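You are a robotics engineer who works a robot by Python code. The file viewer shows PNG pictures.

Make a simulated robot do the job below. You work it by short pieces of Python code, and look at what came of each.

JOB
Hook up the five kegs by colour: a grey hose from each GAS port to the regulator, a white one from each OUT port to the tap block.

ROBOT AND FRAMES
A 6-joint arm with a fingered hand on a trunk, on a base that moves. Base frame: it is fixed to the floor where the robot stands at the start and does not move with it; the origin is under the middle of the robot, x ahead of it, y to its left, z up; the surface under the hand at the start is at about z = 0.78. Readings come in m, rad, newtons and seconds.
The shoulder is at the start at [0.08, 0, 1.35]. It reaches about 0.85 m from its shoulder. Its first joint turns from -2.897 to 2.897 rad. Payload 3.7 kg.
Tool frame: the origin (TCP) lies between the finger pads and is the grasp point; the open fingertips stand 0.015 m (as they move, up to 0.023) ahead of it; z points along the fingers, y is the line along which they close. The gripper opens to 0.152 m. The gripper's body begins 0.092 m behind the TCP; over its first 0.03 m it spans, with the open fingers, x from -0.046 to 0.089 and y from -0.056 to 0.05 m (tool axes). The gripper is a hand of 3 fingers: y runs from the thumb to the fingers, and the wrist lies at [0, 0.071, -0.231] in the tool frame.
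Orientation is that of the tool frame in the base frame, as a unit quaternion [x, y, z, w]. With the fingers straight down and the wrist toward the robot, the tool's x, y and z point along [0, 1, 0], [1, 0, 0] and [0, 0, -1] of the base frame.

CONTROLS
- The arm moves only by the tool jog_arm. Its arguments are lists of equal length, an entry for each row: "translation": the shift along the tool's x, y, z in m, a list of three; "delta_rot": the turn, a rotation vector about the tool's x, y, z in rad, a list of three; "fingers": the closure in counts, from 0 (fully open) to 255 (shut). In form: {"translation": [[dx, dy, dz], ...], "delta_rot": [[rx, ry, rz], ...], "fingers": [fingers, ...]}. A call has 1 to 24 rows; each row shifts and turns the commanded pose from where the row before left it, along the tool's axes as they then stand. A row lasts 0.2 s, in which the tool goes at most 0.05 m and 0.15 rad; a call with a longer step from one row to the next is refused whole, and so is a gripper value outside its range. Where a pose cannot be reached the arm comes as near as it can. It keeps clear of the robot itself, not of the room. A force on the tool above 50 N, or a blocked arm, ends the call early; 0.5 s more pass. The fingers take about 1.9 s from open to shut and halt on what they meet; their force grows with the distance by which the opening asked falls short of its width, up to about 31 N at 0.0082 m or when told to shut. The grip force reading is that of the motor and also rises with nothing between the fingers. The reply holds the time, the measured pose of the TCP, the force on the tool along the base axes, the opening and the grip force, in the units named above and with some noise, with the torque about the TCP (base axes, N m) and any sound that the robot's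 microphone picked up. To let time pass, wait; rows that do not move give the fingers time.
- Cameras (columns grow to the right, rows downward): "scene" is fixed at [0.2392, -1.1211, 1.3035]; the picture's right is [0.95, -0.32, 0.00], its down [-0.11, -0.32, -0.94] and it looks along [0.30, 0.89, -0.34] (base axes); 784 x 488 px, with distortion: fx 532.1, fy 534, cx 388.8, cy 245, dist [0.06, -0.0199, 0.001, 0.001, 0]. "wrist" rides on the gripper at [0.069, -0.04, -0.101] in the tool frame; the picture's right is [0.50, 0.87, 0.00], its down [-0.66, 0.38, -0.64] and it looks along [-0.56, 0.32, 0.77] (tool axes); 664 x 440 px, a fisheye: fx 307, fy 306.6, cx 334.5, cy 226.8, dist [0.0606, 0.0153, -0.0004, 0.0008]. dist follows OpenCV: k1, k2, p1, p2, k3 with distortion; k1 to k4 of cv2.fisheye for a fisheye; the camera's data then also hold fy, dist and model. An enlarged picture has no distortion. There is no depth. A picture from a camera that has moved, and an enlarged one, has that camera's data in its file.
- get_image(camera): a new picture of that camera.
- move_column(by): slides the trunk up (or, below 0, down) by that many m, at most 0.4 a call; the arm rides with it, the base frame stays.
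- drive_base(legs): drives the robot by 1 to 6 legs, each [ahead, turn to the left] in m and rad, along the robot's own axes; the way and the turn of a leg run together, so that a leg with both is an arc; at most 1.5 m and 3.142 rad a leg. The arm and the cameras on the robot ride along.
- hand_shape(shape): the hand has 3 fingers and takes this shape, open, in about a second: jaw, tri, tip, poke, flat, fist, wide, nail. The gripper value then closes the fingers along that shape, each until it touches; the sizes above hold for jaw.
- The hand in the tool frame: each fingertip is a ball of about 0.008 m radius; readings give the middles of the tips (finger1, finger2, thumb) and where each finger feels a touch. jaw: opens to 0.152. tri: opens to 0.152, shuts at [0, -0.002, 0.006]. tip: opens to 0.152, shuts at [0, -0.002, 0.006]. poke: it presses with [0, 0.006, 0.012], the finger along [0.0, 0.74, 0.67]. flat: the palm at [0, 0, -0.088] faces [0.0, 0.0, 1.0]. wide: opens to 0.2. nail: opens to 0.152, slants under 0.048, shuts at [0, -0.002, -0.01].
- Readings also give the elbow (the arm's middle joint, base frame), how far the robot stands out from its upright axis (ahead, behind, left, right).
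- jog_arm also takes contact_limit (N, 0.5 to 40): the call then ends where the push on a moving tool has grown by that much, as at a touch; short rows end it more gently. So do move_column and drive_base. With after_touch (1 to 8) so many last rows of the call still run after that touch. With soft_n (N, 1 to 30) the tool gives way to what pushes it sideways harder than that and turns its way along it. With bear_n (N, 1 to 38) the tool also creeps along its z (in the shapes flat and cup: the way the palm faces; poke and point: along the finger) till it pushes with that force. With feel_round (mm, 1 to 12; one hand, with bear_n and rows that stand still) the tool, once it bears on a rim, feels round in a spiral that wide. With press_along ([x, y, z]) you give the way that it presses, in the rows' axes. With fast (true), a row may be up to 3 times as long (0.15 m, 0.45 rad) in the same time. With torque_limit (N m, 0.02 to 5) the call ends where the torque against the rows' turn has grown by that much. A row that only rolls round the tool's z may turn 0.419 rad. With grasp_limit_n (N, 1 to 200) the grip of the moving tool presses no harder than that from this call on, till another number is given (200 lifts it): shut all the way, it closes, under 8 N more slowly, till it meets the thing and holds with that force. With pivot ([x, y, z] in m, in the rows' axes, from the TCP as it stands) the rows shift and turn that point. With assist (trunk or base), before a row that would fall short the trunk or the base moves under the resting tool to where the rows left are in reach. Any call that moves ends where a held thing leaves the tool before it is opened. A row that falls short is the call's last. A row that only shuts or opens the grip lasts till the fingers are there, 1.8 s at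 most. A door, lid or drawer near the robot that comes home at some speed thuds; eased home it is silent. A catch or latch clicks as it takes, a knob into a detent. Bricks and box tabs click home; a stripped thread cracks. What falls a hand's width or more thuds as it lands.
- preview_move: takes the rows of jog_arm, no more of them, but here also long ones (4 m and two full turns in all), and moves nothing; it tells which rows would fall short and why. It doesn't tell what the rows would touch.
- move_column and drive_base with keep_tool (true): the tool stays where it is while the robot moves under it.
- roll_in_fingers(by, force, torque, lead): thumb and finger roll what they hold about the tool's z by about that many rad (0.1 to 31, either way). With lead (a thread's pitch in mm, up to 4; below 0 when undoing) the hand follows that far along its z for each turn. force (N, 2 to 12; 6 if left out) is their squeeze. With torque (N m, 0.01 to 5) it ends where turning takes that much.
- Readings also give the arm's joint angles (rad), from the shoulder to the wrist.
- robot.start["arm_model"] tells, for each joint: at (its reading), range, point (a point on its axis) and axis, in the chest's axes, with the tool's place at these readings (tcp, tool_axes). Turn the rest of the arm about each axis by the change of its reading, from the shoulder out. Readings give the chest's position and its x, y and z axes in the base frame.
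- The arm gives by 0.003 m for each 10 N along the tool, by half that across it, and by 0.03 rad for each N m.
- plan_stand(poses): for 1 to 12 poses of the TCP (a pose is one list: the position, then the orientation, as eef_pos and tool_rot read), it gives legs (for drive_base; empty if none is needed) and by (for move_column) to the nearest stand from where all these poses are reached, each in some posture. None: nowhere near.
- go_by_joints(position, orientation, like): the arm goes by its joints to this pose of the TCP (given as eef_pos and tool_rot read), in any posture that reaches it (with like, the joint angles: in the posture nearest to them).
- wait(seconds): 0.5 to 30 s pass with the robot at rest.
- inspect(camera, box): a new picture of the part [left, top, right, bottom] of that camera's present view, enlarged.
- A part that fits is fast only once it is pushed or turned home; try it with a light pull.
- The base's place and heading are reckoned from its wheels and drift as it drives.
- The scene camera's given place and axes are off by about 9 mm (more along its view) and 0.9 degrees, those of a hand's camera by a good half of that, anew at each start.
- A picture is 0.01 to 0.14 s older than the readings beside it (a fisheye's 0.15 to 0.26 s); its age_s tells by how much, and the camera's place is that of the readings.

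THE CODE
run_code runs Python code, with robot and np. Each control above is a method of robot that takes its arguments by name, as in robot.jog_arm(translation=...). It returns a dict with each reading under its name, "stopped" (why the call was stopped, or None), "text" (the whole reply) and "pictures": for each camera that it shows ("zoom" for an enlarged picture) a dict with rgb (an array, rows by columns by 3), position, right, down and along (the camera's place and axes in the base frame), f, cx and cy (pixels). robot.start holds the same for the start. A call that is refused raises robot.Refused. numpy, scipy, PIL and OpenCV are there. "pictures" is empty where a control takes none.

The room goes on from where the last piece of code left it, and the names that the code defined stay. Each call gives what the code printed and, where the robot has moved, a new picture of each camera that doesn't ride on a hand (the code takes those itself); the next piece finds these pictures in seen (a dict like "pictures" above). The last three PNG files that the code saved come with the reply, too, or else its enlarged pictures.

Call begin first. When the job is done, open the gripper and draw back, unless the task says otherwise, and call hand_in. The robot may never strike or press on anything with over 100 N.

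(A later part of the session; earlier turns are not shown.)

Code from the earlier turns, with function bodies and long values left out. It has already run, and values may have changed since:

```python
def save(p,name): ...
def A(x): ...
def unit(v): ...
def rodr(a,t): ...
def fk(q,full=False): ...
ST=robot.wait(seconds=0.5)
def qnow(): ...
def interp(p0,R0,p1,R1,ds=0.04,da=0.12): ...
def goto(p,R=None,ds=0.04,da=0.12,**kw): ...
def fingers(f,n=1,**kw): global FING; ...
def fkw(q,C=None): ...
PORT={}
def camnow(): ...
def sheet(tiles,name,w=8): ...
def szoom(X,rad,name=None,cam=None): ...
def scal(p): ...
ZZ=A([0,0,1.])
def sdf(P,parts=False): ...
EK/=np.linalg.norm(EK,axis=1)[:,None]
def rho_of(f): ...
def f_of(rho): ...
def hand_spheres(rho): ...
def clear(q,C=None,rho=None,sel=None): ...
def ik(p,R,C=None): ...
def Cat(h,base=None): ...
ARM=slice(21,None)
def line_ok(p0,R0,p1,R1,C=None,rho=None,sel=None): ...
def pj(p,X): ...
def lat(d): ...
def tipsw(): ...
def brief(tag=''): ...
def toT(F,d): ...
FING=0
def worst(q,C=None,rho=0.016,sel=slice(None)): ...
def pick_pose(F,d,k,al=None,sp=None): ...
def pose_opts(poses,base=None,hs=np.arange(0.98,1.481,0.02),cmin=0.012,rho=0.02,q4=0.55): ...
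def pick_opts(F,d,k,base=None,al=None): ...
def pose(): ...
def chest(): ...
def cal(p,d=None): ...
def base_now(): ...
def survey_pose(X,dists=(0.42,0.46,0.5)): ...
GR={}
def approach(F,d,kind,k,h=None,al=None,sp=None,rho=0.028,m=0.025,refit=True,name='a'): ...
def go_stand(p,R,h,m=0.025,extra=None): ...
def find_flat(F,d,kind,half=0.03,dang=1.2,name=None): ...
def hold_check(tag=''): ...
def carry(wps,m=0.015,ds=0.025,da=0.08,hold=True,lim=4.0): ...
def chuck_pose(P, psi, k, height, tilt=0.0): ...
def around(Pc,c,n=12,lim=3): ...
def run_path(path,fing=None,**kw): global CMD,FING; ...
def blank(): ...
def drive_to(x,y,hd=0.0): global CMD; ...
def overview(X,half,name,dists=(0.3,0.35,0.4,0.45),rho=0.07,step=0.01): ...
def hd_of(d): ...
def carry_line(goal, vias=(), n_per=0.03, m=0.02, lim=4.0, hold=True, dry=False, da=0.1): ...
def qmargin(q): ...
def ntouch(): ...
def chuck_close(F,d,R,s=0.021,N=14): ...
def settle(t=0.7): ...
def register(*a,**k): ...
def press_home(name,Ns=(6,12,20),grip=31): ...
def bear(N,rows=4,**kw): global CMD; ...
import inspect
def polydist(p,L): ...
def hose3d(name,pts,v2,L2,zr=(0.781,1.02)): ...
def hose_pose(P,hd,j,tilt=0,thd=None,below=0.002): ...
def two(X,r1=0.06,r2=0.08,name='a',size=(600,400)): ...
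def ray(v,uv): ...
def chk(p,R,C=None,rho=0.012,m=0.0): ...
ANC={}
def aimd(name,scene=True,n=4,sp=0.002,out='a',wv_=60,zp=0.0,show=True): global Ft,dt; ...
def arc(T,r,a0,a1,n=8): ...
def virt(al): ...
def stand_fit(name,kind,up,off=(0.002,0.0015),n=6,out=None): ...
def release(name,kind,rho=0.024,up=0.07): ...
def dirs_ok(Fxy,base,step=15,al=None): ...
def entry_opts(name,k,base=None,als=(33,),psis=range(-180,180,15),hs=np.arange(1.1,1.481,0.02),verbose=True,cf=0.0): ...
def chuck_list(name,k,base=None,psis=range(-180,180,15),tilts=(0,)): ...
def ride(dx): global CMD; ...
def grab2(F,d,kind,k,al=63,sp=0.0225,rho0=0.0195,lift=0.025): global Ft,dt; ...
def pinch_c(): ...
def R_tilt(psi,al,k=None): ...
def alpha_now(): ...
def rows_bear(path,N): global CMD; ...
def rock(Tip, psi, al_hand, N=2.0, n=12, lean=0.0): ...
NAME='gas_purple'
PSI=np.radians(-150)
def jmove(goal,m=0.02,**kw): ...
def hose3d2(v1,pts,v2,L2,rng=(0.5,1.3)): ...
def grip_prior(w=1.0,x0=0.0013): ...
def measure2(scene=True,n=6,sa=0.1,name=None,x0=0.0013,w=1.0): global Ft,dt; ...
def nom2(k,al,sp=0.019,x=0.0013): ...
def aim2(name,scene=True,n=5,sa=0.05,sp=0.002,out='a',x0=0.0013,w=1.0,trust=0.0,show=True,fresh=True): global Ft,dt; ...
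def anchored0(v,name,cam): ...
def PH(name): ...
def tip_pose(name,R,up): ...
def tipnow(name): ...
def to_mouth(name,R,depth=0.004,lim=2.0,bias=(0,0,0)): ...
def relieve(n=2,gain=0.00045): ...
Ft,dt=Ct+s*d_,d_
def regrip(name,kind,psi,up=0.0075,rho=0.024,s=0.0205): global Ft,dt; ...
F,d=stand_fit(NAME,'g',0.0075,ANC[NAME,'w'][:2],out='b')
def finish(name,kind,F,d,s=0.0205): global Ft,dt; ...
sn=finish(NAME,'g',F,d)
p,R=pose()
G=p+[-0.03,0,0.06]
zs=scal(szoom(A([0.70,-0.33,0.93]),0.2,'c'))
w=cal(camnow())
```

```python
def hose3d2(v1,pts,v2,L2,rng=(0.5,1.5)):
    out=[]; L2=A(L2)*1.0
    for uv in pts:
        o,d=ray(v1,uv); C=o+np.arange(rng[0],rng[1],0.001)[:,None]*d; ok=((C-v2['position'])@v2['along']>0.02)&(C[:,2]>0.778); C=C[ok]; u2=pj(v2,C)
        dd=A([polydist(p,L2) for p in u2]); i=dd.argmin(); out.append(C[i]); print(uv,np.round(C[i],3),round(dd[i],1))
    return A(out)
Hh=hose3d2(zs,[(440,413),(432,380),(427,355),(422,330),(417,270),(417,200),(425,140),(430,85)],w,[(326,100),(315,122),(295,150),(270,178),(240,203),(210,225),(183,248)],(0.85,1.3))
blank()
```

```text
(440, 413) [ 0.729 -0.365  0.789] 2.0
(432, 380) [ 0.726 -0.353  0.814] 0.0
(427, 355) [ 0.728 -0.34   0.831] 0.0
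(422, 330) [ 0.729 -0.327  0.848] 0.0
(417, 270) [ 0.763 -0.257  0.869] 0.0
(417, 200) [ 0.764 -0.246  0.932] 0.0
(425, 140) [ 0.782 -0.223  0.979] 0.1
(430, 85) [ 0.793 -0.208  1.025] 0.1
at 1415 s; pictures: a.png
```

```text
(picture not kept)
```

```python
drive_to(0.20,-0.25,0.0)
Ph=A([0.727,-0.347,0.822]); res=[]
for hd in (0,180):
  for j in range(3):
    for tl_ in (0,15):
      for turn in (60,80,100):
        g=hose_pose(Ph,np.radians(hd),j,tl_,np.radians(-90)); R2=rodr(ZZ,np.radians(turn))@g[1]; Rm=rodr(ZZ,np.radians(turn/2))@g[1]
        ps=[(g[0]+[0,0,0.06],g[1]),g,(A([0.74,-0.42,0.92]),g[1]),(A([0.74,-0.52,0.92]),Rm),(A([0.72,-0.57,0.88]),R2),(A([0.64,-0.57,0.80]),R2)]
        H=hand_spheres(0.024); cf=(sdf(g[0]+H[:,:3]@g[1].T)-H[:,3]).min()
        o=pose_opts(ps,rho=0.024)
        if o and cf>0.002: print(hd,j,tl_,turn,max(o),round(cf,3)); res.append((max(o),hd,j,tl_,turn,ps))
blank()
```

```text
drive: arm clearance 0.099 leg dist 0.476 column u 0.177
None {}
register 11  shift mm [3.6 2.9 1.5] rot -0.001 resid max 0.37
register 11  shift mm [ 0.1 -0.1  0.1] rot -0.0002 resid max 0.23
base [ 0.2006 -0.248  -0.0103]
at 1439 s; pictures: scene, a.png
```

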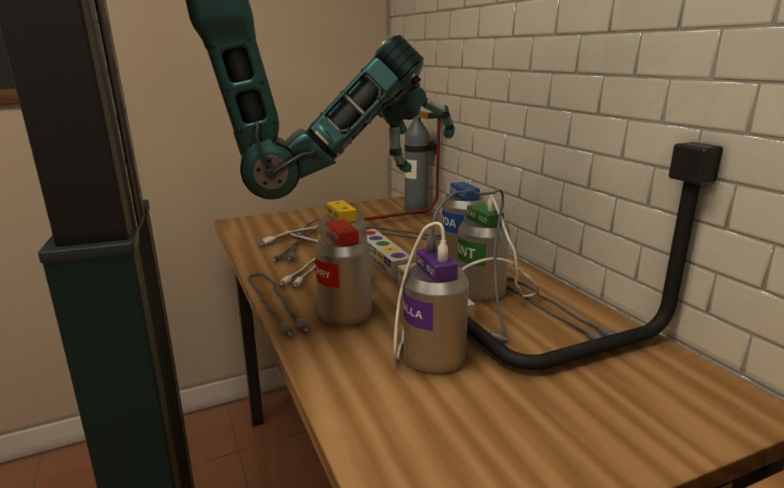

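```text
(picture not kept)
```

```python
for hd in (0,20,-20,180):
  for j in range(3):
    for tl_,th in ((0,0),(15,-90),(15,90),(15,180)):
        g=hose_pose(Ph,np.radians(hd),j,tl_,np.radians(th)); H=hand_spheres(0.024); cf=(sdf(g[0]+H[:,:3]@g[1].T)-H[:,3]).min()
        o=pose_opts([(g[0]+[0,0,0.06],g[1]),g],rho=0.024,cmin=0.0)
        if o and cf>0: print(hd,j,tl_,th,round(cf,3),max(o),ik(*g,Cat(max(o)[1])).round(2),worst(ik(*g,Cat(max(o)[1])),Cat(max(o)[1]),0.024,ARM))
blank()
```

```text
0 2 0 0 0.004 (0.206, 1.48, 0.15, 0.01) [ 0.24  0.38  0.79  0.33 -0.51  2.66] (38, 35, 0.0096)
0 2 15 180 0.009 (0.284, 1.44, 0.04, 0.041) [ 0.2   0.53  0.74  0.12 -0.85  2.87] (37, 35, 0.0411)
20 1 15 180 0.012 (0.124, 1.34, 0.04, 0.014) [ 0.04  0.78  0.56 -0.71 -1.68 -1.5 ] (25, 15, 0.0139)
20 2 0 0 0.003 (0.351, 1.46, 0.36, 0.008) [ 0.29  0.38  0.88  0.6  -0.76  2.15] (38, 35, 0.0084)
20 2 15 90 0.009 (0.247, 1.44, 0.24, 0.001) [ 0.42  0.46  0.76  0.89 -0.94  2.01] (38, 34, 0.001)
20 2 15 180 0.012 (0.478, 1.42, 0.28, 0.034) [ 0.26  0.54  0.8   0.37 -1.03  2.41] (37, 35, 0.0337)
-20 0 15 -90 0.002 (0.332, 1.42, 0.1, 0.038) [ 0.21  0.63  0.62  0.39 -1.48  1.11] (23, 31, 0.0383)
-20 2 0 0 0.001 (0.141, 1.48, 0.04, 0.017) [ 0.17  0.37  0.8  -0.23 -0.49 -2.81] (38, 35, 0.0174)
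-20 2 15 -90 0.002 (0.477, 1.46, 0.25, 0.038) [ 0.02  0.33  0.9  -0.73 -0.62 -2.44] (22, 31, 0.0383)
180 0 0 0 0.0 (0.547, 1.44, 0.36, 0.041) [ 0.07  0.42  0.88 -0.69 -0.98 -1.87] (25, 15, 0.0412)
180 0 15 -90 0.0 (0.494, 1.42, 0.34, 0.032) [-0.06  0.43  0.86 -0.99 -1.12 -1.71] (25, 15, 0.0324)
180 0 15 180 0.01 (0.599, 1.38, 0.3, 0.05) [ 0.06  0.59  0.82 -0.61 -1.29 -2.11] (36, 35, 0.0501)
180 1 0 0 0.0 (0.409, 1.42, 0.29, 0.02) [ 0.35  0.51  0.81  0.73 -1.27  1.53] (37, 34, 0.0205)
180 1 15 -90 0.0 (0.467, 1.44, 0.34, 0.028) [ 0.22  0.45  0.86  0.47 -1.1   1.65] (37, 35, 0.0278)
180 1 15 180 0.01 (0.37, 1.36, 0.19, 0.03) [ 0.31  0.69  0.71  0.6  -1.5   1.78] (36, 35, 0.0298)
at 1439 s; pictures: a.png
```

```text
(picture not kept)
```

```python
g=hose_pose(Ph,np.radians(20),2,15,np.radians(180)); fingers(f_of(0.026),1,grasp_limit_n=8)
hov=(g[0]+[0.0,-0.03,0.08],g[1]); go_stand(*hov,1.42); settle(0.5)
print(line_ok(*pose(),*g,rho=0.026))
r=run_path(interp(*pose(),g[0]+[0,-0.02,0.02],g[1],0.006),contact_limit=3); settle(0.6); brief()
v,s=two(Ph,0.05,0.07)
```

```text
(np.float64(0.0115), np.float64(0.43))
 F [0.28, 0.01, -0.16] open 0.0358 grip 0.1 rho [25.2 26.4 27.5] tz [-9.7 -9.6 -9.2] h [60.2 64.6 52.1] touch []
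at 1450 s; pictures: scene, a.png
```

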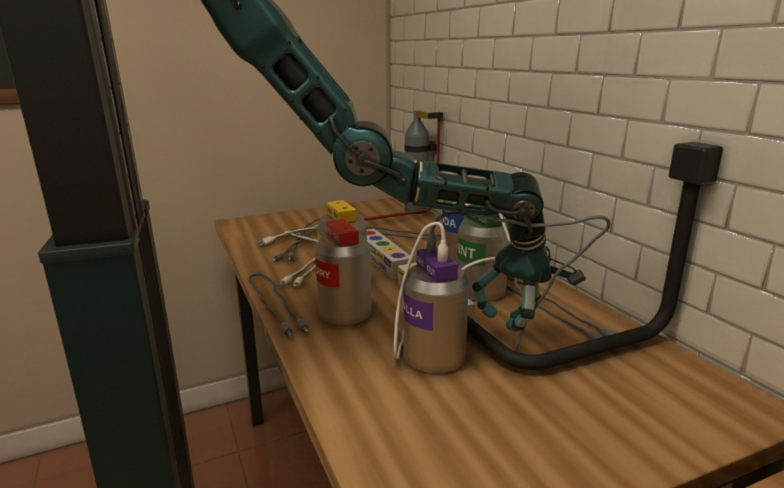

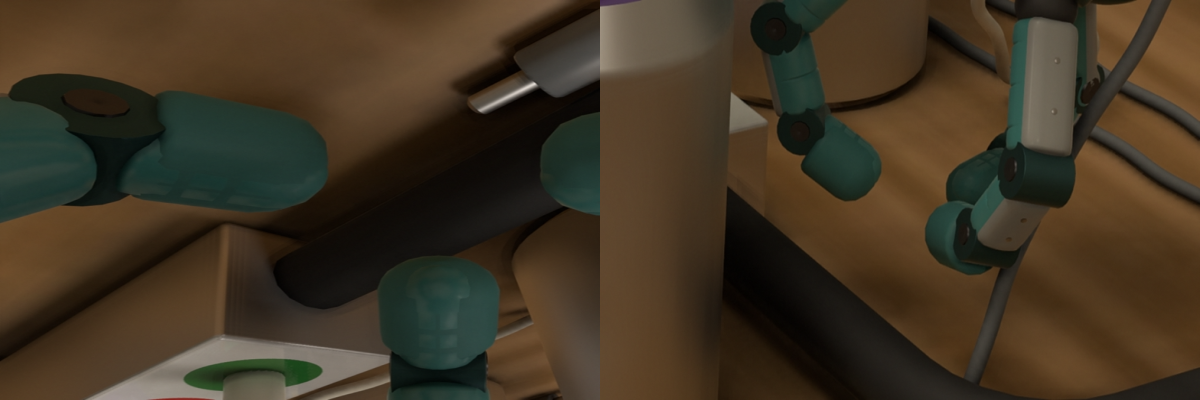

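```python
w=cal(camnow()); save(w,'b.png'); zs=scal(szoom(A([0.75,-0.38,0.88]),0.12,'c')); print(np.round(tipsw(),3))
```

```text
[[ 0.719 -0.393  0.84 ]
 [ 0.703 -0.352  0.845]
 [ 0.748 -0.359  0.832]]
at 1450 s; pictures: b.png, c.png
```

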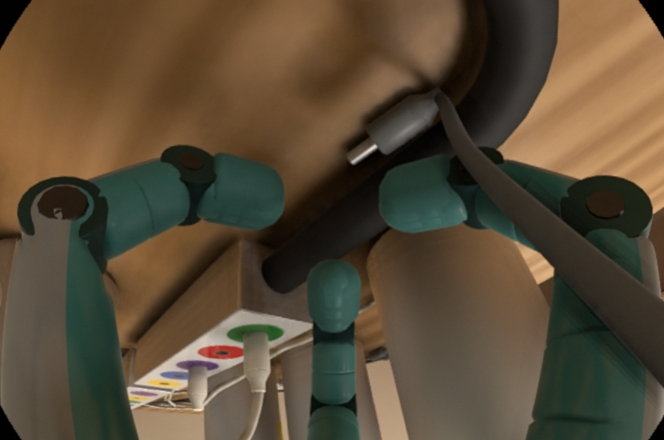

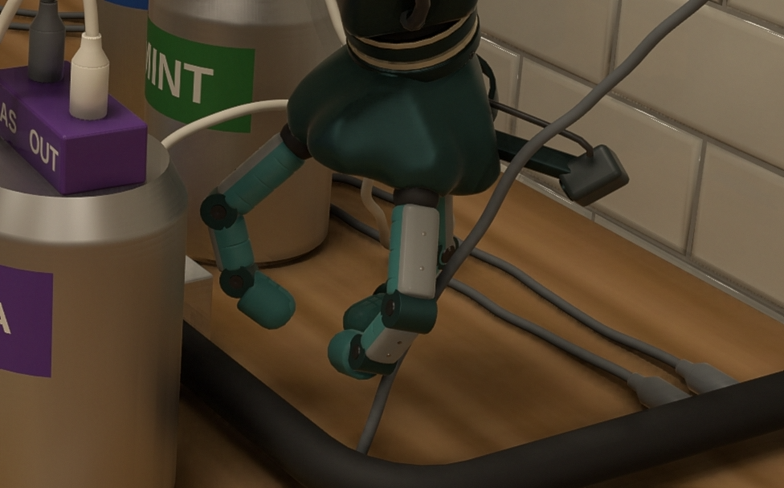

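```python
Hh=hose3d2(zs,[(365,450),(376,418),(388,388),(410,345),(445,275),(490,205),(560,120)],w,[(440,95),(460,140),(490,185),(550,235),(660,340)],(0.8,1.2))
blank()
```

```text
(365, 450) [ 0.713 -0.423  0.801] 0.3
(376, 418) [ 0.719 -0.421  0.816] 0.6
(388, 388) [ 0.725 -0.42   0.83 ] 0.9
(410, 345) [ 0.736 -0.417  0.849] 0.4
(445, 275) [ 0.75  -0.42   0.884] 0.4
(490, 205) [ 0.814 -0.361  0.883] 550.5
Traceback (most recent call last):
  File "code223", line 1, in <module>
    Hh=hose3d2(zs,[(365,450),(376,418),(388,388),(410,345),(445,275),(490,205),(560,120)],w,[(440,95),(460,140),(490,185),(550,235),(660,340)],(0.8,1.2))
  File "code218", line 5, in hose3d2
    dd=A([polydist(p,L2) for p in u2]); i=dd.argmin(); out.append(C[i]); print(uv,np.round(C[i],3),round(dd[i],1))
                                          ~~~~~~~~~^^
ValueError: attempt to get argmin of an empty sequence
at 1450 s; pictures: none, as the robot has not moved
```

```python
p,R=pose(); G=p+[0.004,-0.05,0.006]; print(line_ok(p,R,G,R,rho=0.026))
r=run_path(interp(p,R,G,R,0.005),contact_limit=3); settle(0.6); brief()
w=cal(camnow()); save(w,'b.png'); zs=scal(szoom(A([0.74,-0.42,0.86]),0.08,'c')); print(np.round(tipsw(),3))
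```

```text
(np.float64(0.0229), np.float64(0.341))
 F [0.15, 0.25, 0.16] open 0.0358 grip 0.1 rho [25.2 26.4 27.5] tz [-9.7 -9.6 -9.2] h [65.  69.4 56.9] touch []
[[ 0.723 -0.442  0.845]
 [ 0.707 -0.401  0.849]
 [ 0.752 -0.408  0.837]]
at 1454 s; pictures: scene, b.png, c.png
```

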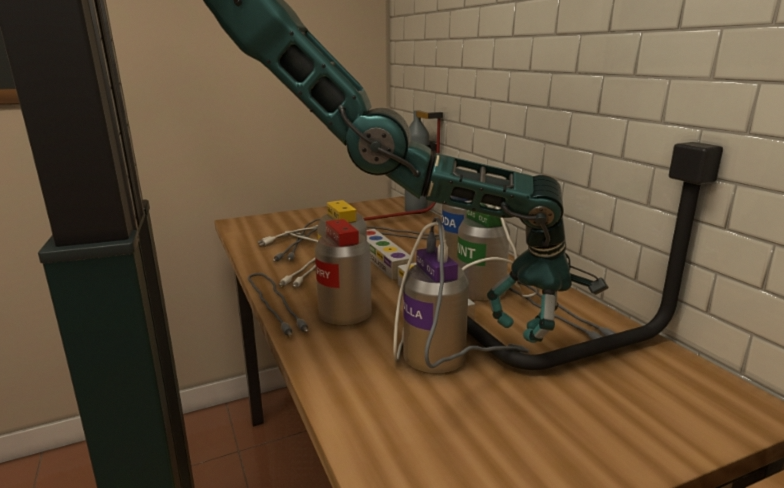

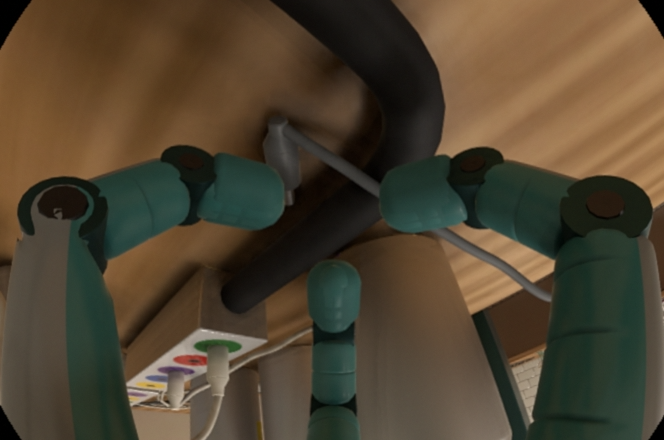

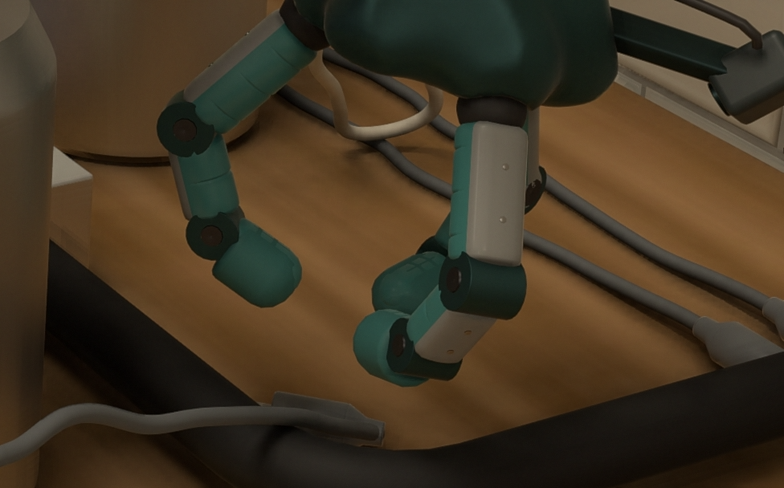

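```python
p,R=pose(); goto(p+[0,0,0.08],contact_limit=3); b=overview([0.66,-0.45],0.12,'a'); zs=scal(szoom(A([0.65,-0.45,0.84]),0.1,'c'))
```

```text
at 1465 s; pictures: scene, a.png, c.png
```

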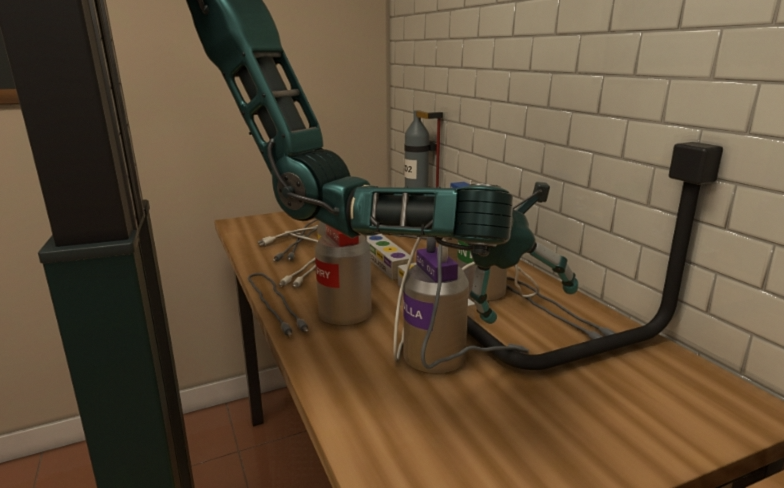

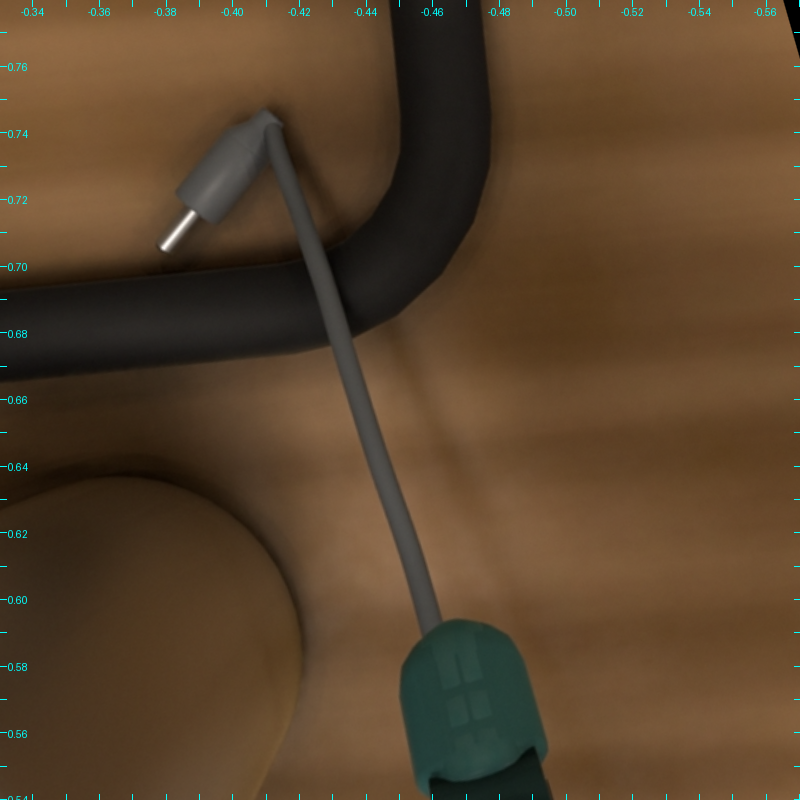

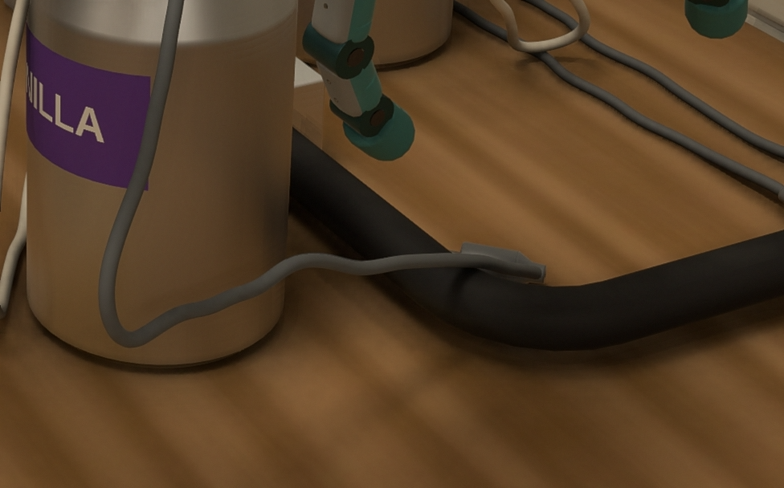

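```python
H5=hose3d('a',[(290,180),(320,270),(345,350),(370,440),(400,520),(430,610)],zs,[(540,272),(490,261),(420,260),(365,267),(310,260),(270,280),(220,300),(180,315),(130,340)])
res=[]; Hs=hand_spheres(0.022)
for i in (2,3,4):
  hh=hd_of(H5[i-1]-H5[i+1])
  for sg in (90,-90):
   for dv in (-15,0,15):
    for j in range(3):
     for tl_,th in ((0,0),(15,90),(15,135),(25,135),(15,180),(25,90)):
        g=hose_pose(H5[i],hh+np.radians(sg+dv),j,tl_,np.radians(th),below=0.001); cf=(sdf(g[0]+Hs[:,:3]@g[1].T)-Hs[:,3]).min()
        if cf<0.002: continue
        ps=[(g[0]+[0,0,0.06],g[1]),g,(A([0.70,-0.55,0.92]),g[1]),(A([0.58,-0.57,0.81]),g[1])]
        o=pose_opts(ps,rho=0.022,hs=np.arange(1.2,1.481,0.04))
        if o: res.append((round(max(o)[0]+min(cf,0.012)*15-0.002*abs(dv),2),i,sg,dv,j,tl_,th,round(cf,3),max(o),g))
res.sort(key=lambda r:-r[0])
for r_ in res[:8]: print(r_[:-1])
blank()
```

```text
(290, 180) [ 0.7245 -0.4196  0.799 ] 0.3
(320, 270) [ 0.6981 -0.431   0.813 ] 0.0
(345, 350) [ 0.6768 -0.4393  0.822 ] 0.6
(370, 440) [ 0.6543 -0.447   0.83  ] 0.3
(400, 520) [ 0.6356 -0.4554  0.837 ] 0.1
(430, 610) [ 0.6167 -0.4636  0.847 ] 0.2
(np.float64(0.62), 4, -90, -15, 2, 25, 90, np.float64(0.011), (0.488, 1.4, 0.34, 0.031))
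(0.55, 4, -90, 0, 2, 15, 135, np.float64(0.019), (0.369, 1.44, 0.25, 0.02))
(np.float64(0.55), 4, -90, 0, 2, 15, 180, np.float64(0.011), (0.383, 1.44, 0.27, 0.019))
(np.float64(0.51), 3, -90, 0, 2, 15, 135, np.float64(0.009), (0.373, 1.44, 0.23, 0.024))
(0.47, 3, -90, 0, 2, 25, 90, np.float64(0.015), (0.287, 1.44, 0.09, 0.032))
(np.float64(0.47), 4, -90, -15, 2, 15, 90, np.float64(0.006), (0.414, 1.44, 0.38, 0.019))
(np.float64(0.46), 3, -90, -15, 2, 25, 90, np.float64(0.004), (0.424, 1.4, 0.32, 0.021))
(0.46, 4, -90, 0, 2, 15, 90, np.float64(0.019), (0.275, 1.44, 0.15, 0.02))
at 1465 s; pictures: a.png
```

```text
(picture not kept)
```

```python
r_=[x for x in res if x[1]==3][0]; g=r_[-1]; fingers(f_of(0.023),1,grasp_limit_n=8)
hov=(g[0]+[0.005,-0.005,0.07],g[1]); go_stand(*hov,r_[-2][1]); settle(0.5); print(line_ok(*pose(),*g,rho=0.023))
r=run_path(interp(*pose(),*g,0.005),contact_limit=3); settle(0.6); brief()
v,s=two(H5[3],0.05,0.07)
```

```text
(np.float64(0.0091), np.float64(0.549))
 F [-0.08, 0.04, -0.04] open 0.0301 grip 0.1 rho [23.9 23.7 22.6] tz [-10.1  -9.7 -10. ] h [54.6 50.  44.2] touch []
at 1482 s; pictures: scene, a.png
```

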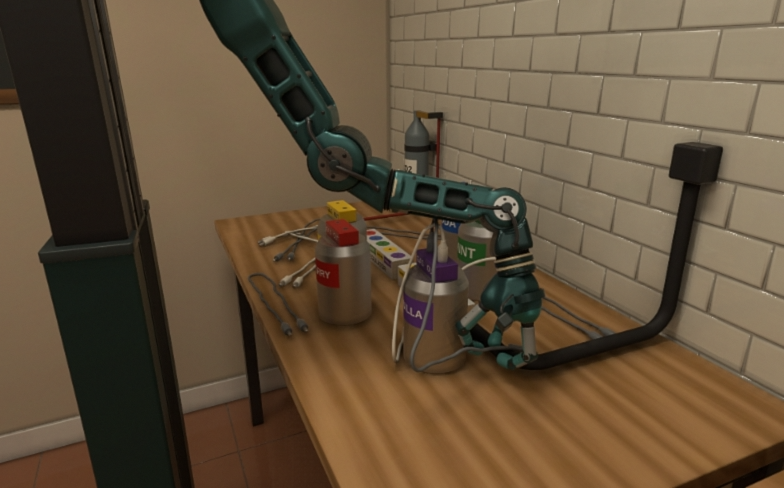

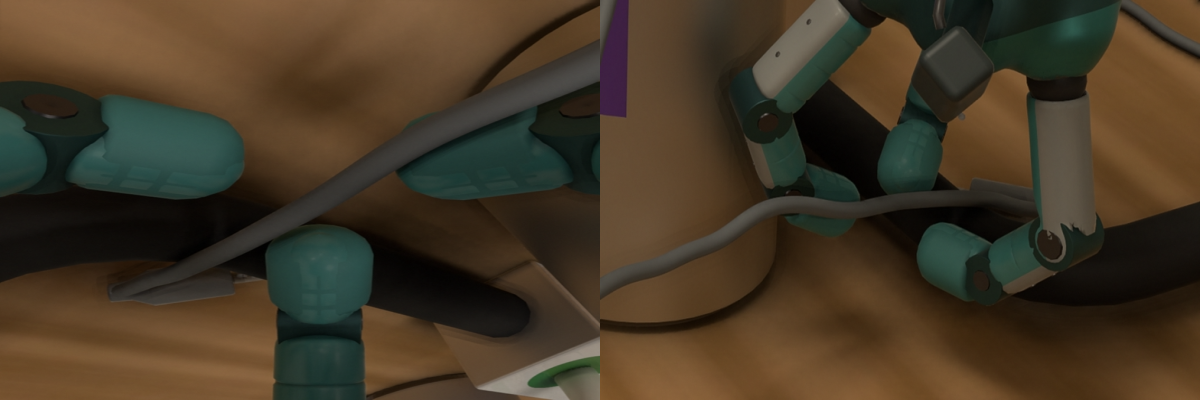

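```python
fingers(255,1,grasp_limit_n=6); settle(0.4); brief('shut')
p,R=pose(); r=goto(p+[0.015,-0.015,0.085],R,ds=0.008,contact_limit=3); brief('up')
R2=rodr(ZZ,np.radians(-15))@R
for G,Rg in ((A([0.64,-0.57,0.91]),R2),(A([0.61,-0.59,0.865]),R2),(A([0.54,-0.595,0.80]),R2)): print(ik(G,Rg),line_ok(*pose(),G,Rg,rho=0.01))
carry([(A([0.64,-0.57,0.91]),R2)],hold=False,lim=3); settle(0.5)
szoom(A([0.66,-0.55,0.86]),0.13,'a');
```

```text
shut F [-0.08, 0.13, -0.16] open 0.0026 grip 6.2 rho [ 9.4 10.3 11. ] tz [-10.4  -9.3  -8.7] h [51.9 49.3 45.8] touch []
up F [0.2, 0.8, -1.0] open 0.0026 grip 5.6 rho [ 9.4 10.3 11. ] tz [-10.4  -9.3  -8.7] h [137.2 134.6 131.1] touch []
[ 0.6596  0.6049  0.9917 -0.3914 -1.3357 -2.3523] (np.float64(0.0405), np.float64(0.523))
[ 0.7318  0.6001  0.8267 -0.3951 -1.1513 -2.354 ] (np.float64(0.0405), np.float64(0.447))
[ 0.8508  0.4957  0.7552 -0.4001 -0.9444 -2.3988] (np.float64(0.018), np.float64(0.375))
at 1494 s; pictures: scene, a.png
```

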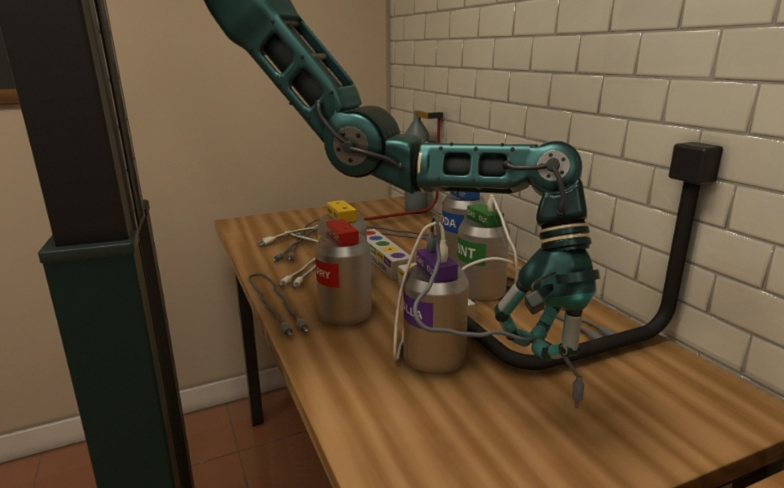

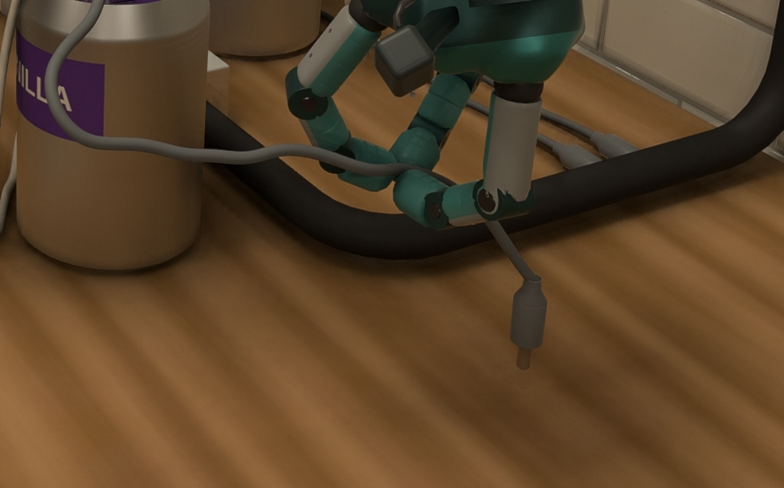

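```python
for G in (A([0.64,-0.575,0.885]),A([0.60,-0.585,0.845]),A([0.555,-0.595,0.808])):
    r=goto(G,R2,ds=0.006,contact_limit=3); assert not r['stopped']
fingers(f_of(0.03),2); settle(0.5); p,R=pose(); goto(p+[0,-0.005,0.08],R,ds=0.01,contact_limit=3)
b=overview([0.62,-0.56],0.13,'a')
```

```text
at 1511 s; pictures: scene, a.png
```

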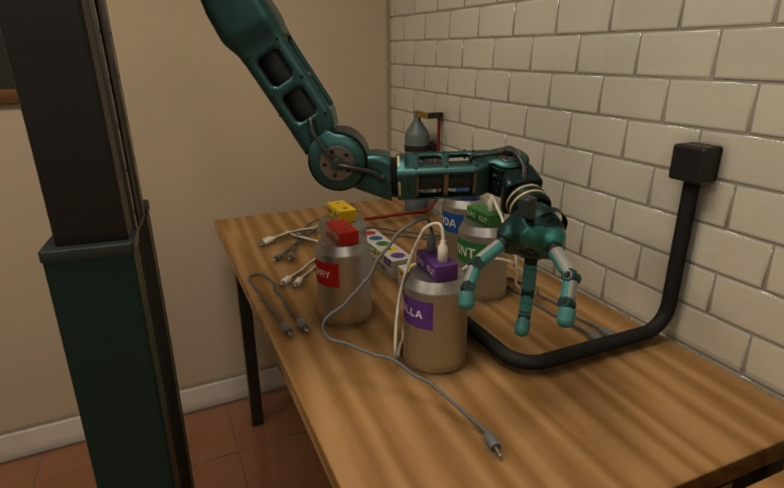

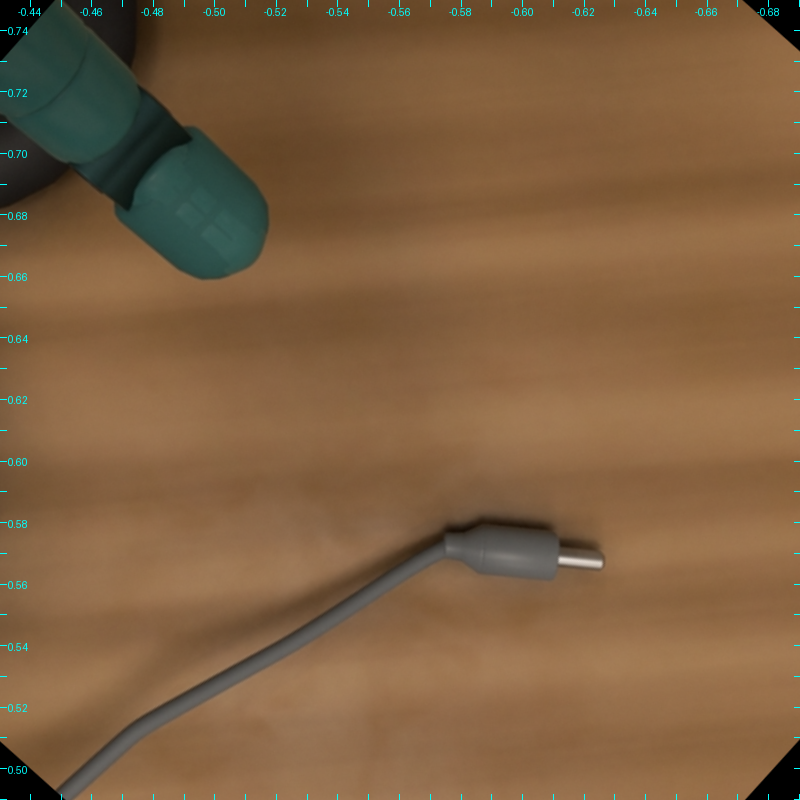

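```python
F,d=find_flat(A([0.569,-0.612,0.788]),unit(A([-0.1,-1,0])),'g',0.012,0.3); print(np.degrees(hd_of(d)))
for k in range(3):
    o=pick_opts(F,d,k,None,63); print(k,max(o,default=None),None if not o else ik(*pick_pose(F,d,k,63),Cat(max(o)[1])).round(2))
print(dirs_ok(F[:2],None,al=63))
def entry_opts(name,k,base=None,al=27,psis=range(-180,180,15),hs=np.arange(1.1,1.481,0.02),verbose=True,cf=-0.001):
    # hand leaning by al; checks the mouth pose (plug at 56 deg in the hand) and the pushed pose
    GR['k']=k; out=[]; pin=-EK[k]*0.0078+A([0,0,-0.0105]); dd_=lambda a:np.cos(np.radians(a))*A([0,0,1.])+np.sin(np.radians(a))*EK[k]
    H=hand_spheres(0.016); Hs=H.copy(); Hs[7*k:7*k+7]=hand_spheres(0.010)[7*k:7*k+7]
    for ps in psis:
        R=R_tilt(np.radians(ps),al,k); g0=(PORT[name]-[0,0,0.003]-R@(pin+0.034*dd_(56)),R); R1=R_tilt(np.radians(ps),al-7,k); g1=(PORT[name]-[0,0,0.008]-R1@(pin+0.033*dd_(al-7)),R1)
        d0=sdf(g0[0]+H[:,:3]@R.T)-H[:,3]; d1=sdf(g1[0]+Hs[:,:3]@R1.T)-Hs[:,3]
        if min(d0[:21].min(),d1[:21].min())<cf or min(d0[21:].min(),d1[21:].min())<0.012: continue
        o=pose_opts([g0,g1,(g0[0]+[0,0,0.045],R)],base,hs,0.01,0.016,q4=0.6)
        if not o: continue
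        b=max(o); q=ik(*g0,Cat(b[1],base)); out.append((b[0],ps,b[1],round(float(d0[:21].min()),3),round(float(d1[:21].min()),3),q.round(2).tolist(),(min(x[1] for x in o),max(x[1] for x in o))))
    if verbose:
        for o in out: print('  ',k,o)
    return out
for k in (0,2): entry_opts('reg_purple',k)
chuck_list('reg_purple',0); blank()
```

```text
found 0.73 [ 0.5694 -0.6101  0.788 ] [-0.0881 -0.9961  0.    ] [(186, 194, 195)]
-95.05666650851228
0 (0.6, 1.46, 0.32, 0.068) [ 0.84  0.28  0.89  0.52 -0.75  1.4 ]
1 None None
2 None None
{0: [-180, -150, -135, -120, -105, -90, -75, -60, -45, -30, 135, 150, 165], 1: [-75, -60, -45, -30, -15, 0, 15, 30, 45, 75, 90, 105, 120], 2: [-60, -45, -30, -15, 0, 15, 30]}
   0 (0.273, -105, 1.4, 0.001, 0.009, [-0.53, 0.05, 1.56, 0.1, -0.6, -2.78], (1.38, 1.48))
   0 (0.302, -90, 1.48, 0.001, 0.009, [-0.43, 0.17, 1.08, 0.92, -0.46, 2.52], (1.46, 1.48))
   0 (0.504, -75, 1.48, 0.001, 0.009, [-0.37, 0.27, 0.93, 1.12, -0.7, 2.15], (1.38, 1.48))
   0 (0.553, -60, 1.44, 0.001, 0.008, [-0.33, 0.33, 1.01, 1.05, -1.02, 2.13], (1.36, 1.48))
   0 (0.442, -45, 1.42, 0.001, 0.007, [-0.32, 0.44, 0.9, 1.04, -1.25, 1.99], (1.36, 1.44))
   0 (0.395, -30, 1.38, 0.001, 0.007, [-0.33, 0.54, 0.88, 1.01, -1.5, 1.93], (1.34, 1.4))
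   2 (0.487, -75, 1.46, 0.001, 0.009, [-0.57, 0.48, 0.87, -0.22, -1.42, -1.23], (1.4, 1.48))
   2 (0.6, -60, 1.44, 0.001, 0.008, [-0.57, 0.48, 0.95, -0.23, -1.44, -1.51], (1.36, 1.48))
   2 (0.6, -45, 1.44, 0.001, 0.007, [-0.57, 0.51, 0.89, -0.23, -1.36, -1.76], (1.34, 1.46))
   2 (0.574, -30, 1.42, 0.001, 0.007, [-0.57, 0.52, 0.96, -0.2, -1.38, -2.03], (1.34, 1.46))
   2 (0.481, -15, 1.42, 0.001, 0.009, [-0.58, 0.54, 0.92, -0.17, -1.31, -2.28], (1.34, 1.44))
   2 (0.465, 0, 1.42, 0.001, 0.009, [-0.6, 0.56, 0.88, -0.13, -1.25, -2.53], (1.34, 1.44))
   2 (0.371, 15, 1.42, 0.001, 0.009, [-0.61, 0.58, 0.85, -0.08, -1.22, -2.79], (1.34, 1.44))
   2 (0.308, 60, 1.42, 0.001, 0.007, [-0.65, 0.58, 0.86, 0.09, -1.22, 2.71], (1.34, 1.44))
   2 (0.466, 75, 1.42, 0.001, 0.007, [-0.67, 0.56, 0.89, 0.14, -1.27, 2.46], (1.34, 1.44))
   2 (0.578, 90, 1.42, 0.001, 0.007, [-0.68, 0.54, 0.93, 0.18, -1.33, 2.2], (1.34, 1.46))
   2 (0.539, 105, 1.42, 0.001, 0.007, [-0.69, 0.51, 0.98, 0.21, -1.4, 1.95], (1.34, 1.46))
   2 (0.51, 120, 1.44, 0.001, 0.007, [-0.69, 0.5, 0.91, 0.23, -1.38, 1.68], (1.36, 1.46))
   2 (0.486, 135, 1.44, 0.001, 0.007, [-0.69, 0.47, 0.97, 0.23, -1.46, 1.44], (1.38, 1.48))
   2 (0.42, 150, 1.46, 0.001, 0.007, [-0.69, 0.47, 0.89, 0.21, -1.45, 1.16], (1.4, 1.48))
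   chuck (0.34, -180, 0, 1.42, 0.14, 0.034, 0.011) [-0.78, 0.52, 0.94, -0.68, -1.64, -1.31]
   chuck (0.48, -165, 0, 1.44, 0.27, 0.035, 0.011) [-0.79, 0.46, 0.96, -0.7, -1.45, -1.48]
   chuck (0.52, -150, 0, 1.44, 0.41, 0.037, 0.011) [-0.78, 0.39, 1.08, -0.69, -1.32, -1.72]
   chuck (0.55, -135, 0, 1.44, 0.45, 0.042, 0.011) [-0.76, 0.33, 1.18, -0.63, -1.18, -1.98]
   chuck (0.56, -120, 0, 1.48, 0.35, 0.043, 0.011) [-0.73, 0.32, 1.04, -0.58, -0.89, -2.16]
   chuck (0.56, -105, 0, 1.48, 0.32, 0.043, 0.011) [-0.69, 0.28, 1.1, -0.39, -0.76, -2.53]
   chuck (0.28, -75, 0, 1.48, 0.05, 0.037, 0.011) [-0.6, 0.27, 1.12, 0.2, -0.71, 2.84]
   chuck (0.51, -60, 0, 1.48, 0.4, 0.035, 0.011) [-0.55, 0.29, 1.09, 0.45, -0.8, 2.41]
   chuck (0.51, -45, 0, 1.4, 0.5, 0.035, 0.011) [-0.51, 0.28, 1.41, 0.52, -1.21, 2.27]
   chuck (0.52, -30, 0, 1.38, 0.39, 0.037, 0.011) [-0.49, 0.33, 1.41, 0.62, -1.41, 2.05]
   chuck (0.55, -15, 0, 1.44, 0.37, 0.042, 0.011) [-0.47, 0.41, 1.05, 0.7, -1.36, 1.65]
   chuck (0.52, 0, 0, 1.42, 0.23, 0.048, 0.011) [-0.47, 0.47, 1.04, 0.7, -1.56, 1.48]
   chuck (0.4, 15, 0, 1.42, 0.1, 0.049, 0.011) [-0.48, 0.54, 0.9, 0.66, -1.67, 1.24]
at 1514 s; pictures: a.png
```

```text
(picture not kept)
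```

```python
def grab2(F,d,kind,k,al=63,sp=0.021,rho0=0.0215,lift=0.025):
    global Ft,dt
    g=pick_pose(F,d,k,al,sp); fingers(f_of(rho0),1,grasp_limit_n=5)
    goto(g[0]+[0,0,0.016],g[1],ds=0.012); settle(0.5)
    run_path(interp(*pose(),g[0]+[0,0,-0.0055],g[1],0.0012),contact_limit=4.5); settle(0.5); brief('down')
    hs=np.sort(tipsw()[:,2]-0.78)
    if hs[1]>0.0102 and ST['mean force'][2]<2.5: bear(3,3); brief('bear'); hs=np.sort(tipsw()[:,2]-0.78)
    e=pose()[0]-g[0]; print('   off along %.1f lat %.1f z %.1f'%(e@d*1000,e@lat(d)*1000,e[2]*1000))
    GR.update(F=F,d=d,kind=kind,k=k,al=al,g=g)
    if hs[1]>0.0115: print('too high, not closing'); return False
    fingers(255,1,grasp_limit_n=5); settle(0.5); brief('shut')
    if ntouch()<2: print('nothing held'); return False
    r=run_path(interp(*pose(),pose()[0]+[0,0,lift],g[1],0.003)); fingers(255,2,grasp_limit_n=11); settle(0.7); brief('lift')
    Ft,dt=nom2(k,57)
    return ntouch()==3
def pick(F,d,kind,k,h=None,scene=True):
    F,d=approach(F,d,kind,k,h=h,al=63,sp=0.021,name=None)
    ok=grab2(F,d,kind,k); print('held',ok)
    if ok: measure2(scene=scene,sa=0.05,name='a')
    else: two(F,0.04,0.05)
    return ok
ok=pick(F,d,'g',0,1.46)
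```

```text
trunk 1.46 [(0.6, 1.46, 0.32, 0.068)]
plug [ 0.5683 -0.6086  0.788 ] [-0.0801 -0.9968  0.    ] [(146, 149, 198)] moved [-0.0012  0.0015  0.    ]
STOP: stopped in row 18: the force on the tool changed by as much as was asked; the commanded po
down F [0.14, -0.52, 2.72] open 0.0271 grip 0.1 rho [20.7 22.4 22.1] tz [-10.3  -9.8 -10.4] h [24.5  9.9 10.1] touch [None, [-24, 8, -3], [-4, -25, -2]]
   off along -0.5 lat 1.0 z -0.8
shut F [0.12, -0.57, 2.5] open 0.018 grip 4.9 rho [18.2 14.7 17.6] tz [ -9.8 -11.2  -9.9] h [23.7 13.4 11.4] touch [[12, 6, -4], [-10, 2, -9], [-2, -11, -10]]
lift F [0.12, -0.19, -0.18] open 0.0174 grip 7.5 rho [16.2 15.6 15.5] tz [ -9.6 -11.3 -11.7] h [46.2 36.9 37.2] touch [[10, 6, -3], [-10, 2, -8], [-3, -10, -11]]
held True
  fit 182 tip [17.6  9.9 10.1] [0.7114 0.4104 0.5705] [(102, 104, 192), (83, 98, 173)] [[-0.5, 1.0]]
  fit 182 tip [18.5  9.6  9. ] [0.7429 0.4003 0.5364] [(104, 108, 194), (83, 98, 169)] [[-0.8, 1.4]]
alpha 55.2 side -0.0  sp 19.8  axis offset from pinch (u,v,z) mm [-1.  -0.3  1.5]
at 1541 s; pictures: scene, a.png
```

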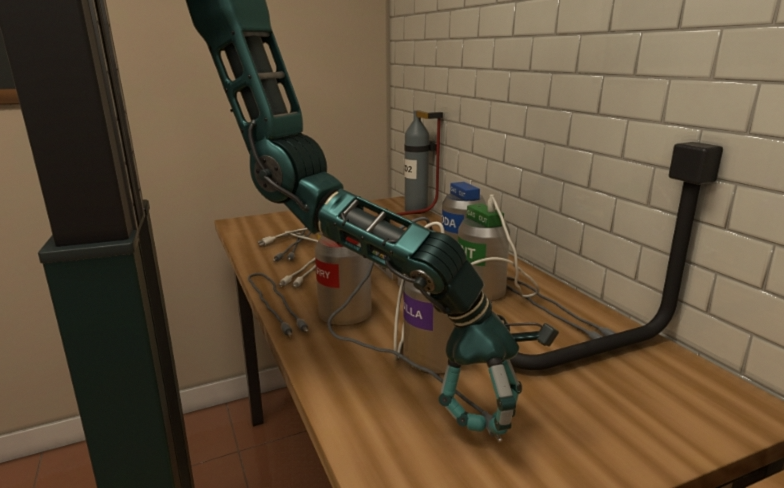

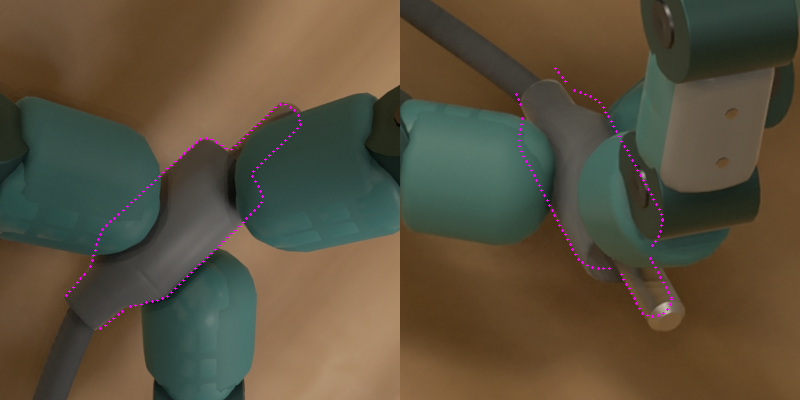

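```python
NAME='reg_purple'; PSI=np.radians(-60); Rv=R_tilt(PSI,27); g=tip_pose(NAME,Rv,0.045)
carry_line(g,vias=[(0.53,-0.56,0.96),(0.49,-0.42,1.07),(0.53,-0.26,1.10),(0.62,-0.10,1.07),(0.65,-0.005,0.98)],lim=None,n_per=0.022); brief()
e=aim2(NAME,scene=False); save(camnow(),'b.png')
```

```text
Traceback (most recent call last):
  File "code232", line 2, in <module>
    carry_line(g,vias=[(0.53,-0.56,0.96),(0.49,-0.42,1.07),(0.53,-0.26,1.10),(0.62,-0.10,1.07),(0.65,-0.005,0.98)],lim=None,n_per=0.022); brief()
    ~~~~~~~~~~^^^^^^^^^^^^^^^^^^^^^^^^^^^^^^^^^^^^^^^^^^^^^^^^^^^^^^^^^^^^^^^^^^^^^^^^^^^^^^^^^^^^^^^^^^^^^^^^^^^^^^^^^^^^^^^^^^^^^^^^^^
  File "code97", line 21, in carry_line
    assert best is not None,'no blend'
           ^^^^^^^^^^^^^^^^
AssertionError: no blend
at 1541 s; pictures: none, as the robot has not moved
```

```python
def carry_line(goal,vias=(),n_per=0.03,m=0.02,lim=4.0,hold=True,dry=False,da=0.1,tries=60):
    p0,R0=pose(); q0=qnow(); q1=ik(*goal); assert q1 is not None and qmargin(q1)>-0.02,('goal',q1)
    P=A([p0]+[A(v) for v in vias]+[goal[0]]); L=np.r_[0,np.cumsum(np.linalg.norm(np.diff(P,axis=0),axis=1))]
    rho=max(0.016,rho_of(FING)); best=None; cp,cR=chest(); rg=np.random.default_rng(0); worst_=None
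    cands=[((ta,tb),np.zeros(3)) for ta,tb in ((0,1),(0.15,0.85),(0,0.6),(0.3,1))]+[((0,1),A([0,b,0])) for b in (-0.3,-0.6,-0.9,0.3)]+[((0,1),rg.normal(size=3)*A([0.5,0.5,0.3])) for _ in range(tries)]
    need=min(m,clear(q0,None,rho)-0.003,clear(q1,None,rho)-0.003); m0=min(0.03,qmargin(q0),qmargin(q1))-0.02
    for ic,((ta,tb),bump) in enumerate(cands):
        if best is not None and ic>=8 and best[0]>need+0.005: break
        N=int(max(L[-1]/n_per,(np.abs(q1-q0).max()+np.abs(bump).max()*2)/da/(tb-ta),2)); path=[]; q=q0.copy(); ok=True; cm=9; mm=9
        for t in np.linspace(0,1,N+1)[1:]:
            pos=A([np.interp(t*L[-1],L,P[:,i]) for i in range(3)]); s=np.clip((t-ta)/(tb-ta),0,1); q[3:]=q0[3:]+(q1[3:]-q0[3:])*s+bump*np.sin(np.pi*t)
            pl=cR.T@(pos-cp)
            for it in range(12):
                pp,RR,ps,ax=fk(q,True); e=pl-pp
                if np.linalg.norm(e)<2e-4: break
                J=np.cross(ax[:3],pp-ps[:3]).T; dq=J.T@np.linalg.solve(J@J.T+1e-5*np.eye(3),e); q[:3]+=dq*min(1,0.2/np.abs(dq).max())
            mg=qmargin(q)
            if np.linalg.norm(e)>0.002 or mg<m0: ok=False; worst_=worst_ or (pos.round(3),q.round(2),round(mg,2)); break
            cm=min(cm,clear(q,None,rho)); mm=min(mm,mg); path.append(fkw(q))
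        sc=min(cm,0.05)-0.004*np.linalg.norm(bump)
        if ok and np.abs(q-q1).max()<0.1 and (best is None or sc>best[4]+0.002): best=(min(cm,0.05),mm,path,((ta,tb),bump.round(2)),sc)
    assert best is not None,('no blend',worst_)
    print('carry: clearance %.3f margin %.2f'%best[:2],best[3],len(best[2]))
    if dry: return best
    assert best[0]>need,'too tight'
    path=best[2][:-1]+[goal]; fine=[]; cur=pose()
    for w in path: fine+=interp(*cur,*w,0.045,0.13); cur=w
    r=run_path(fine,**({} if lim is None else dict(contact_limit=lim))); assert not r['stopped'],r['stopped']
    if hold: hold_check()
    if np.abs(qnow()-q1).max()>0.12: print('q mismatch',qnow(),q1)
carry_line(g,vias=[(0.54,-0.56,0.96),(0.51,-0.43,1.08),(0.55,-0.26,1.10),(0.62,-0.10,1.07),(0.65,-0.005,0.98)],lim=None,n_per=0.022); brief()
e=aim2(NAME,scene=False); save(camnow(),'b.png')
```

```text
Traceback (most recent call last):
  File "code233", line 31, in <module>
    carry_line(g,vias=[(0.54,-0.56,0.96),(0.51,-0.43,1.08),(0.55,-0.26,1.10),(0.62,-0.10,1.07),(0.65,-0.005,0.98)],lim=None,n_per=0.022); brief()
    ~~~~~~~~~~^^^^^^^^^^^^^^^^^^^^^^^^^^^^^^^^^^^^^^^^^^^^^^^^^^^^^^^^^^^^^^^^^^^^^^^^^^^^^^^^^^^^^^^^^^^^^^^^^^^^^^^^^^^^^^^^^^^^^^^^^^
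  File "code233", line 22, in carry_line
    assert best is not None,('no blend',worst_)
           ^^^^^^^^^^^^^^^^
AssertionError: ('no blend', (array([ 0.54 , -0.56 ,  0.959]), array([ 0.9 , -0.18,  1.94,  0.56, -0.91,  1.6 ]), np.float64(-0.02)))
at 1541 s; pictures: none, as the robot has not moved
```

```python
src=inspect.getsource(carry_line).replace("bump*np.sin(np.pi*t)","bump*np.sin(np.pi/2*min(1,t/0.2,(1-t)/0.25))")
def redefine(src,tag=[0]):
    import linecache
    tag[0]+=1; fn='<def%d>'%tag[0]; linecache.cache[fn]=(len(src),None,src.splitlines(True),fn); exec(compile(src,fn,'exec'),globals())
redefine(src)
carry_line(g,vias=[(0.55,-0.56,0.96),(0.53,-0.43,1.09),(0.56,-0.26,1.11),(0.62,-0.10,1.07),(0.65,-0.005,0.98)],lim=None,n_per=0.022); brief()
e=aim2(NAME,scene=False); save(camnow(),'b.png')
```

```text
Traceback (most recent call last):
  File "code234", line 6, in <module>
    carry_line(g,vias=[(0.55,-0.56,0.96),(0.53,-0.43,1.09),(0.56,-0.26,1.11),(0.62,-0.10,1.07),(0.65,-0.005,0.98)],lim=None,n_per=0.022); brief()
    ~~~~~~~~~~^^^^^^^^^^^^^^^^^^^^^^^^^^^^^^^^^^^^^^^^^^^^^^^^^^^^^^^^^^^^^^^^^^^^^^^^^^^^^^^^^^^^^^^^^^^^^^^^^^^^^^^^^^^^^^^^^^^^^^^^^^
AssertionError: ('no blend', (array([ 0.55, -0.56,  0.96]), array([ 0.88, -0.17,  1.93,  0.56, -0.91,  1.6 ]), np.float64(-0.01)))
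at 1541 s; pictures: none, as the robot has not moved
```

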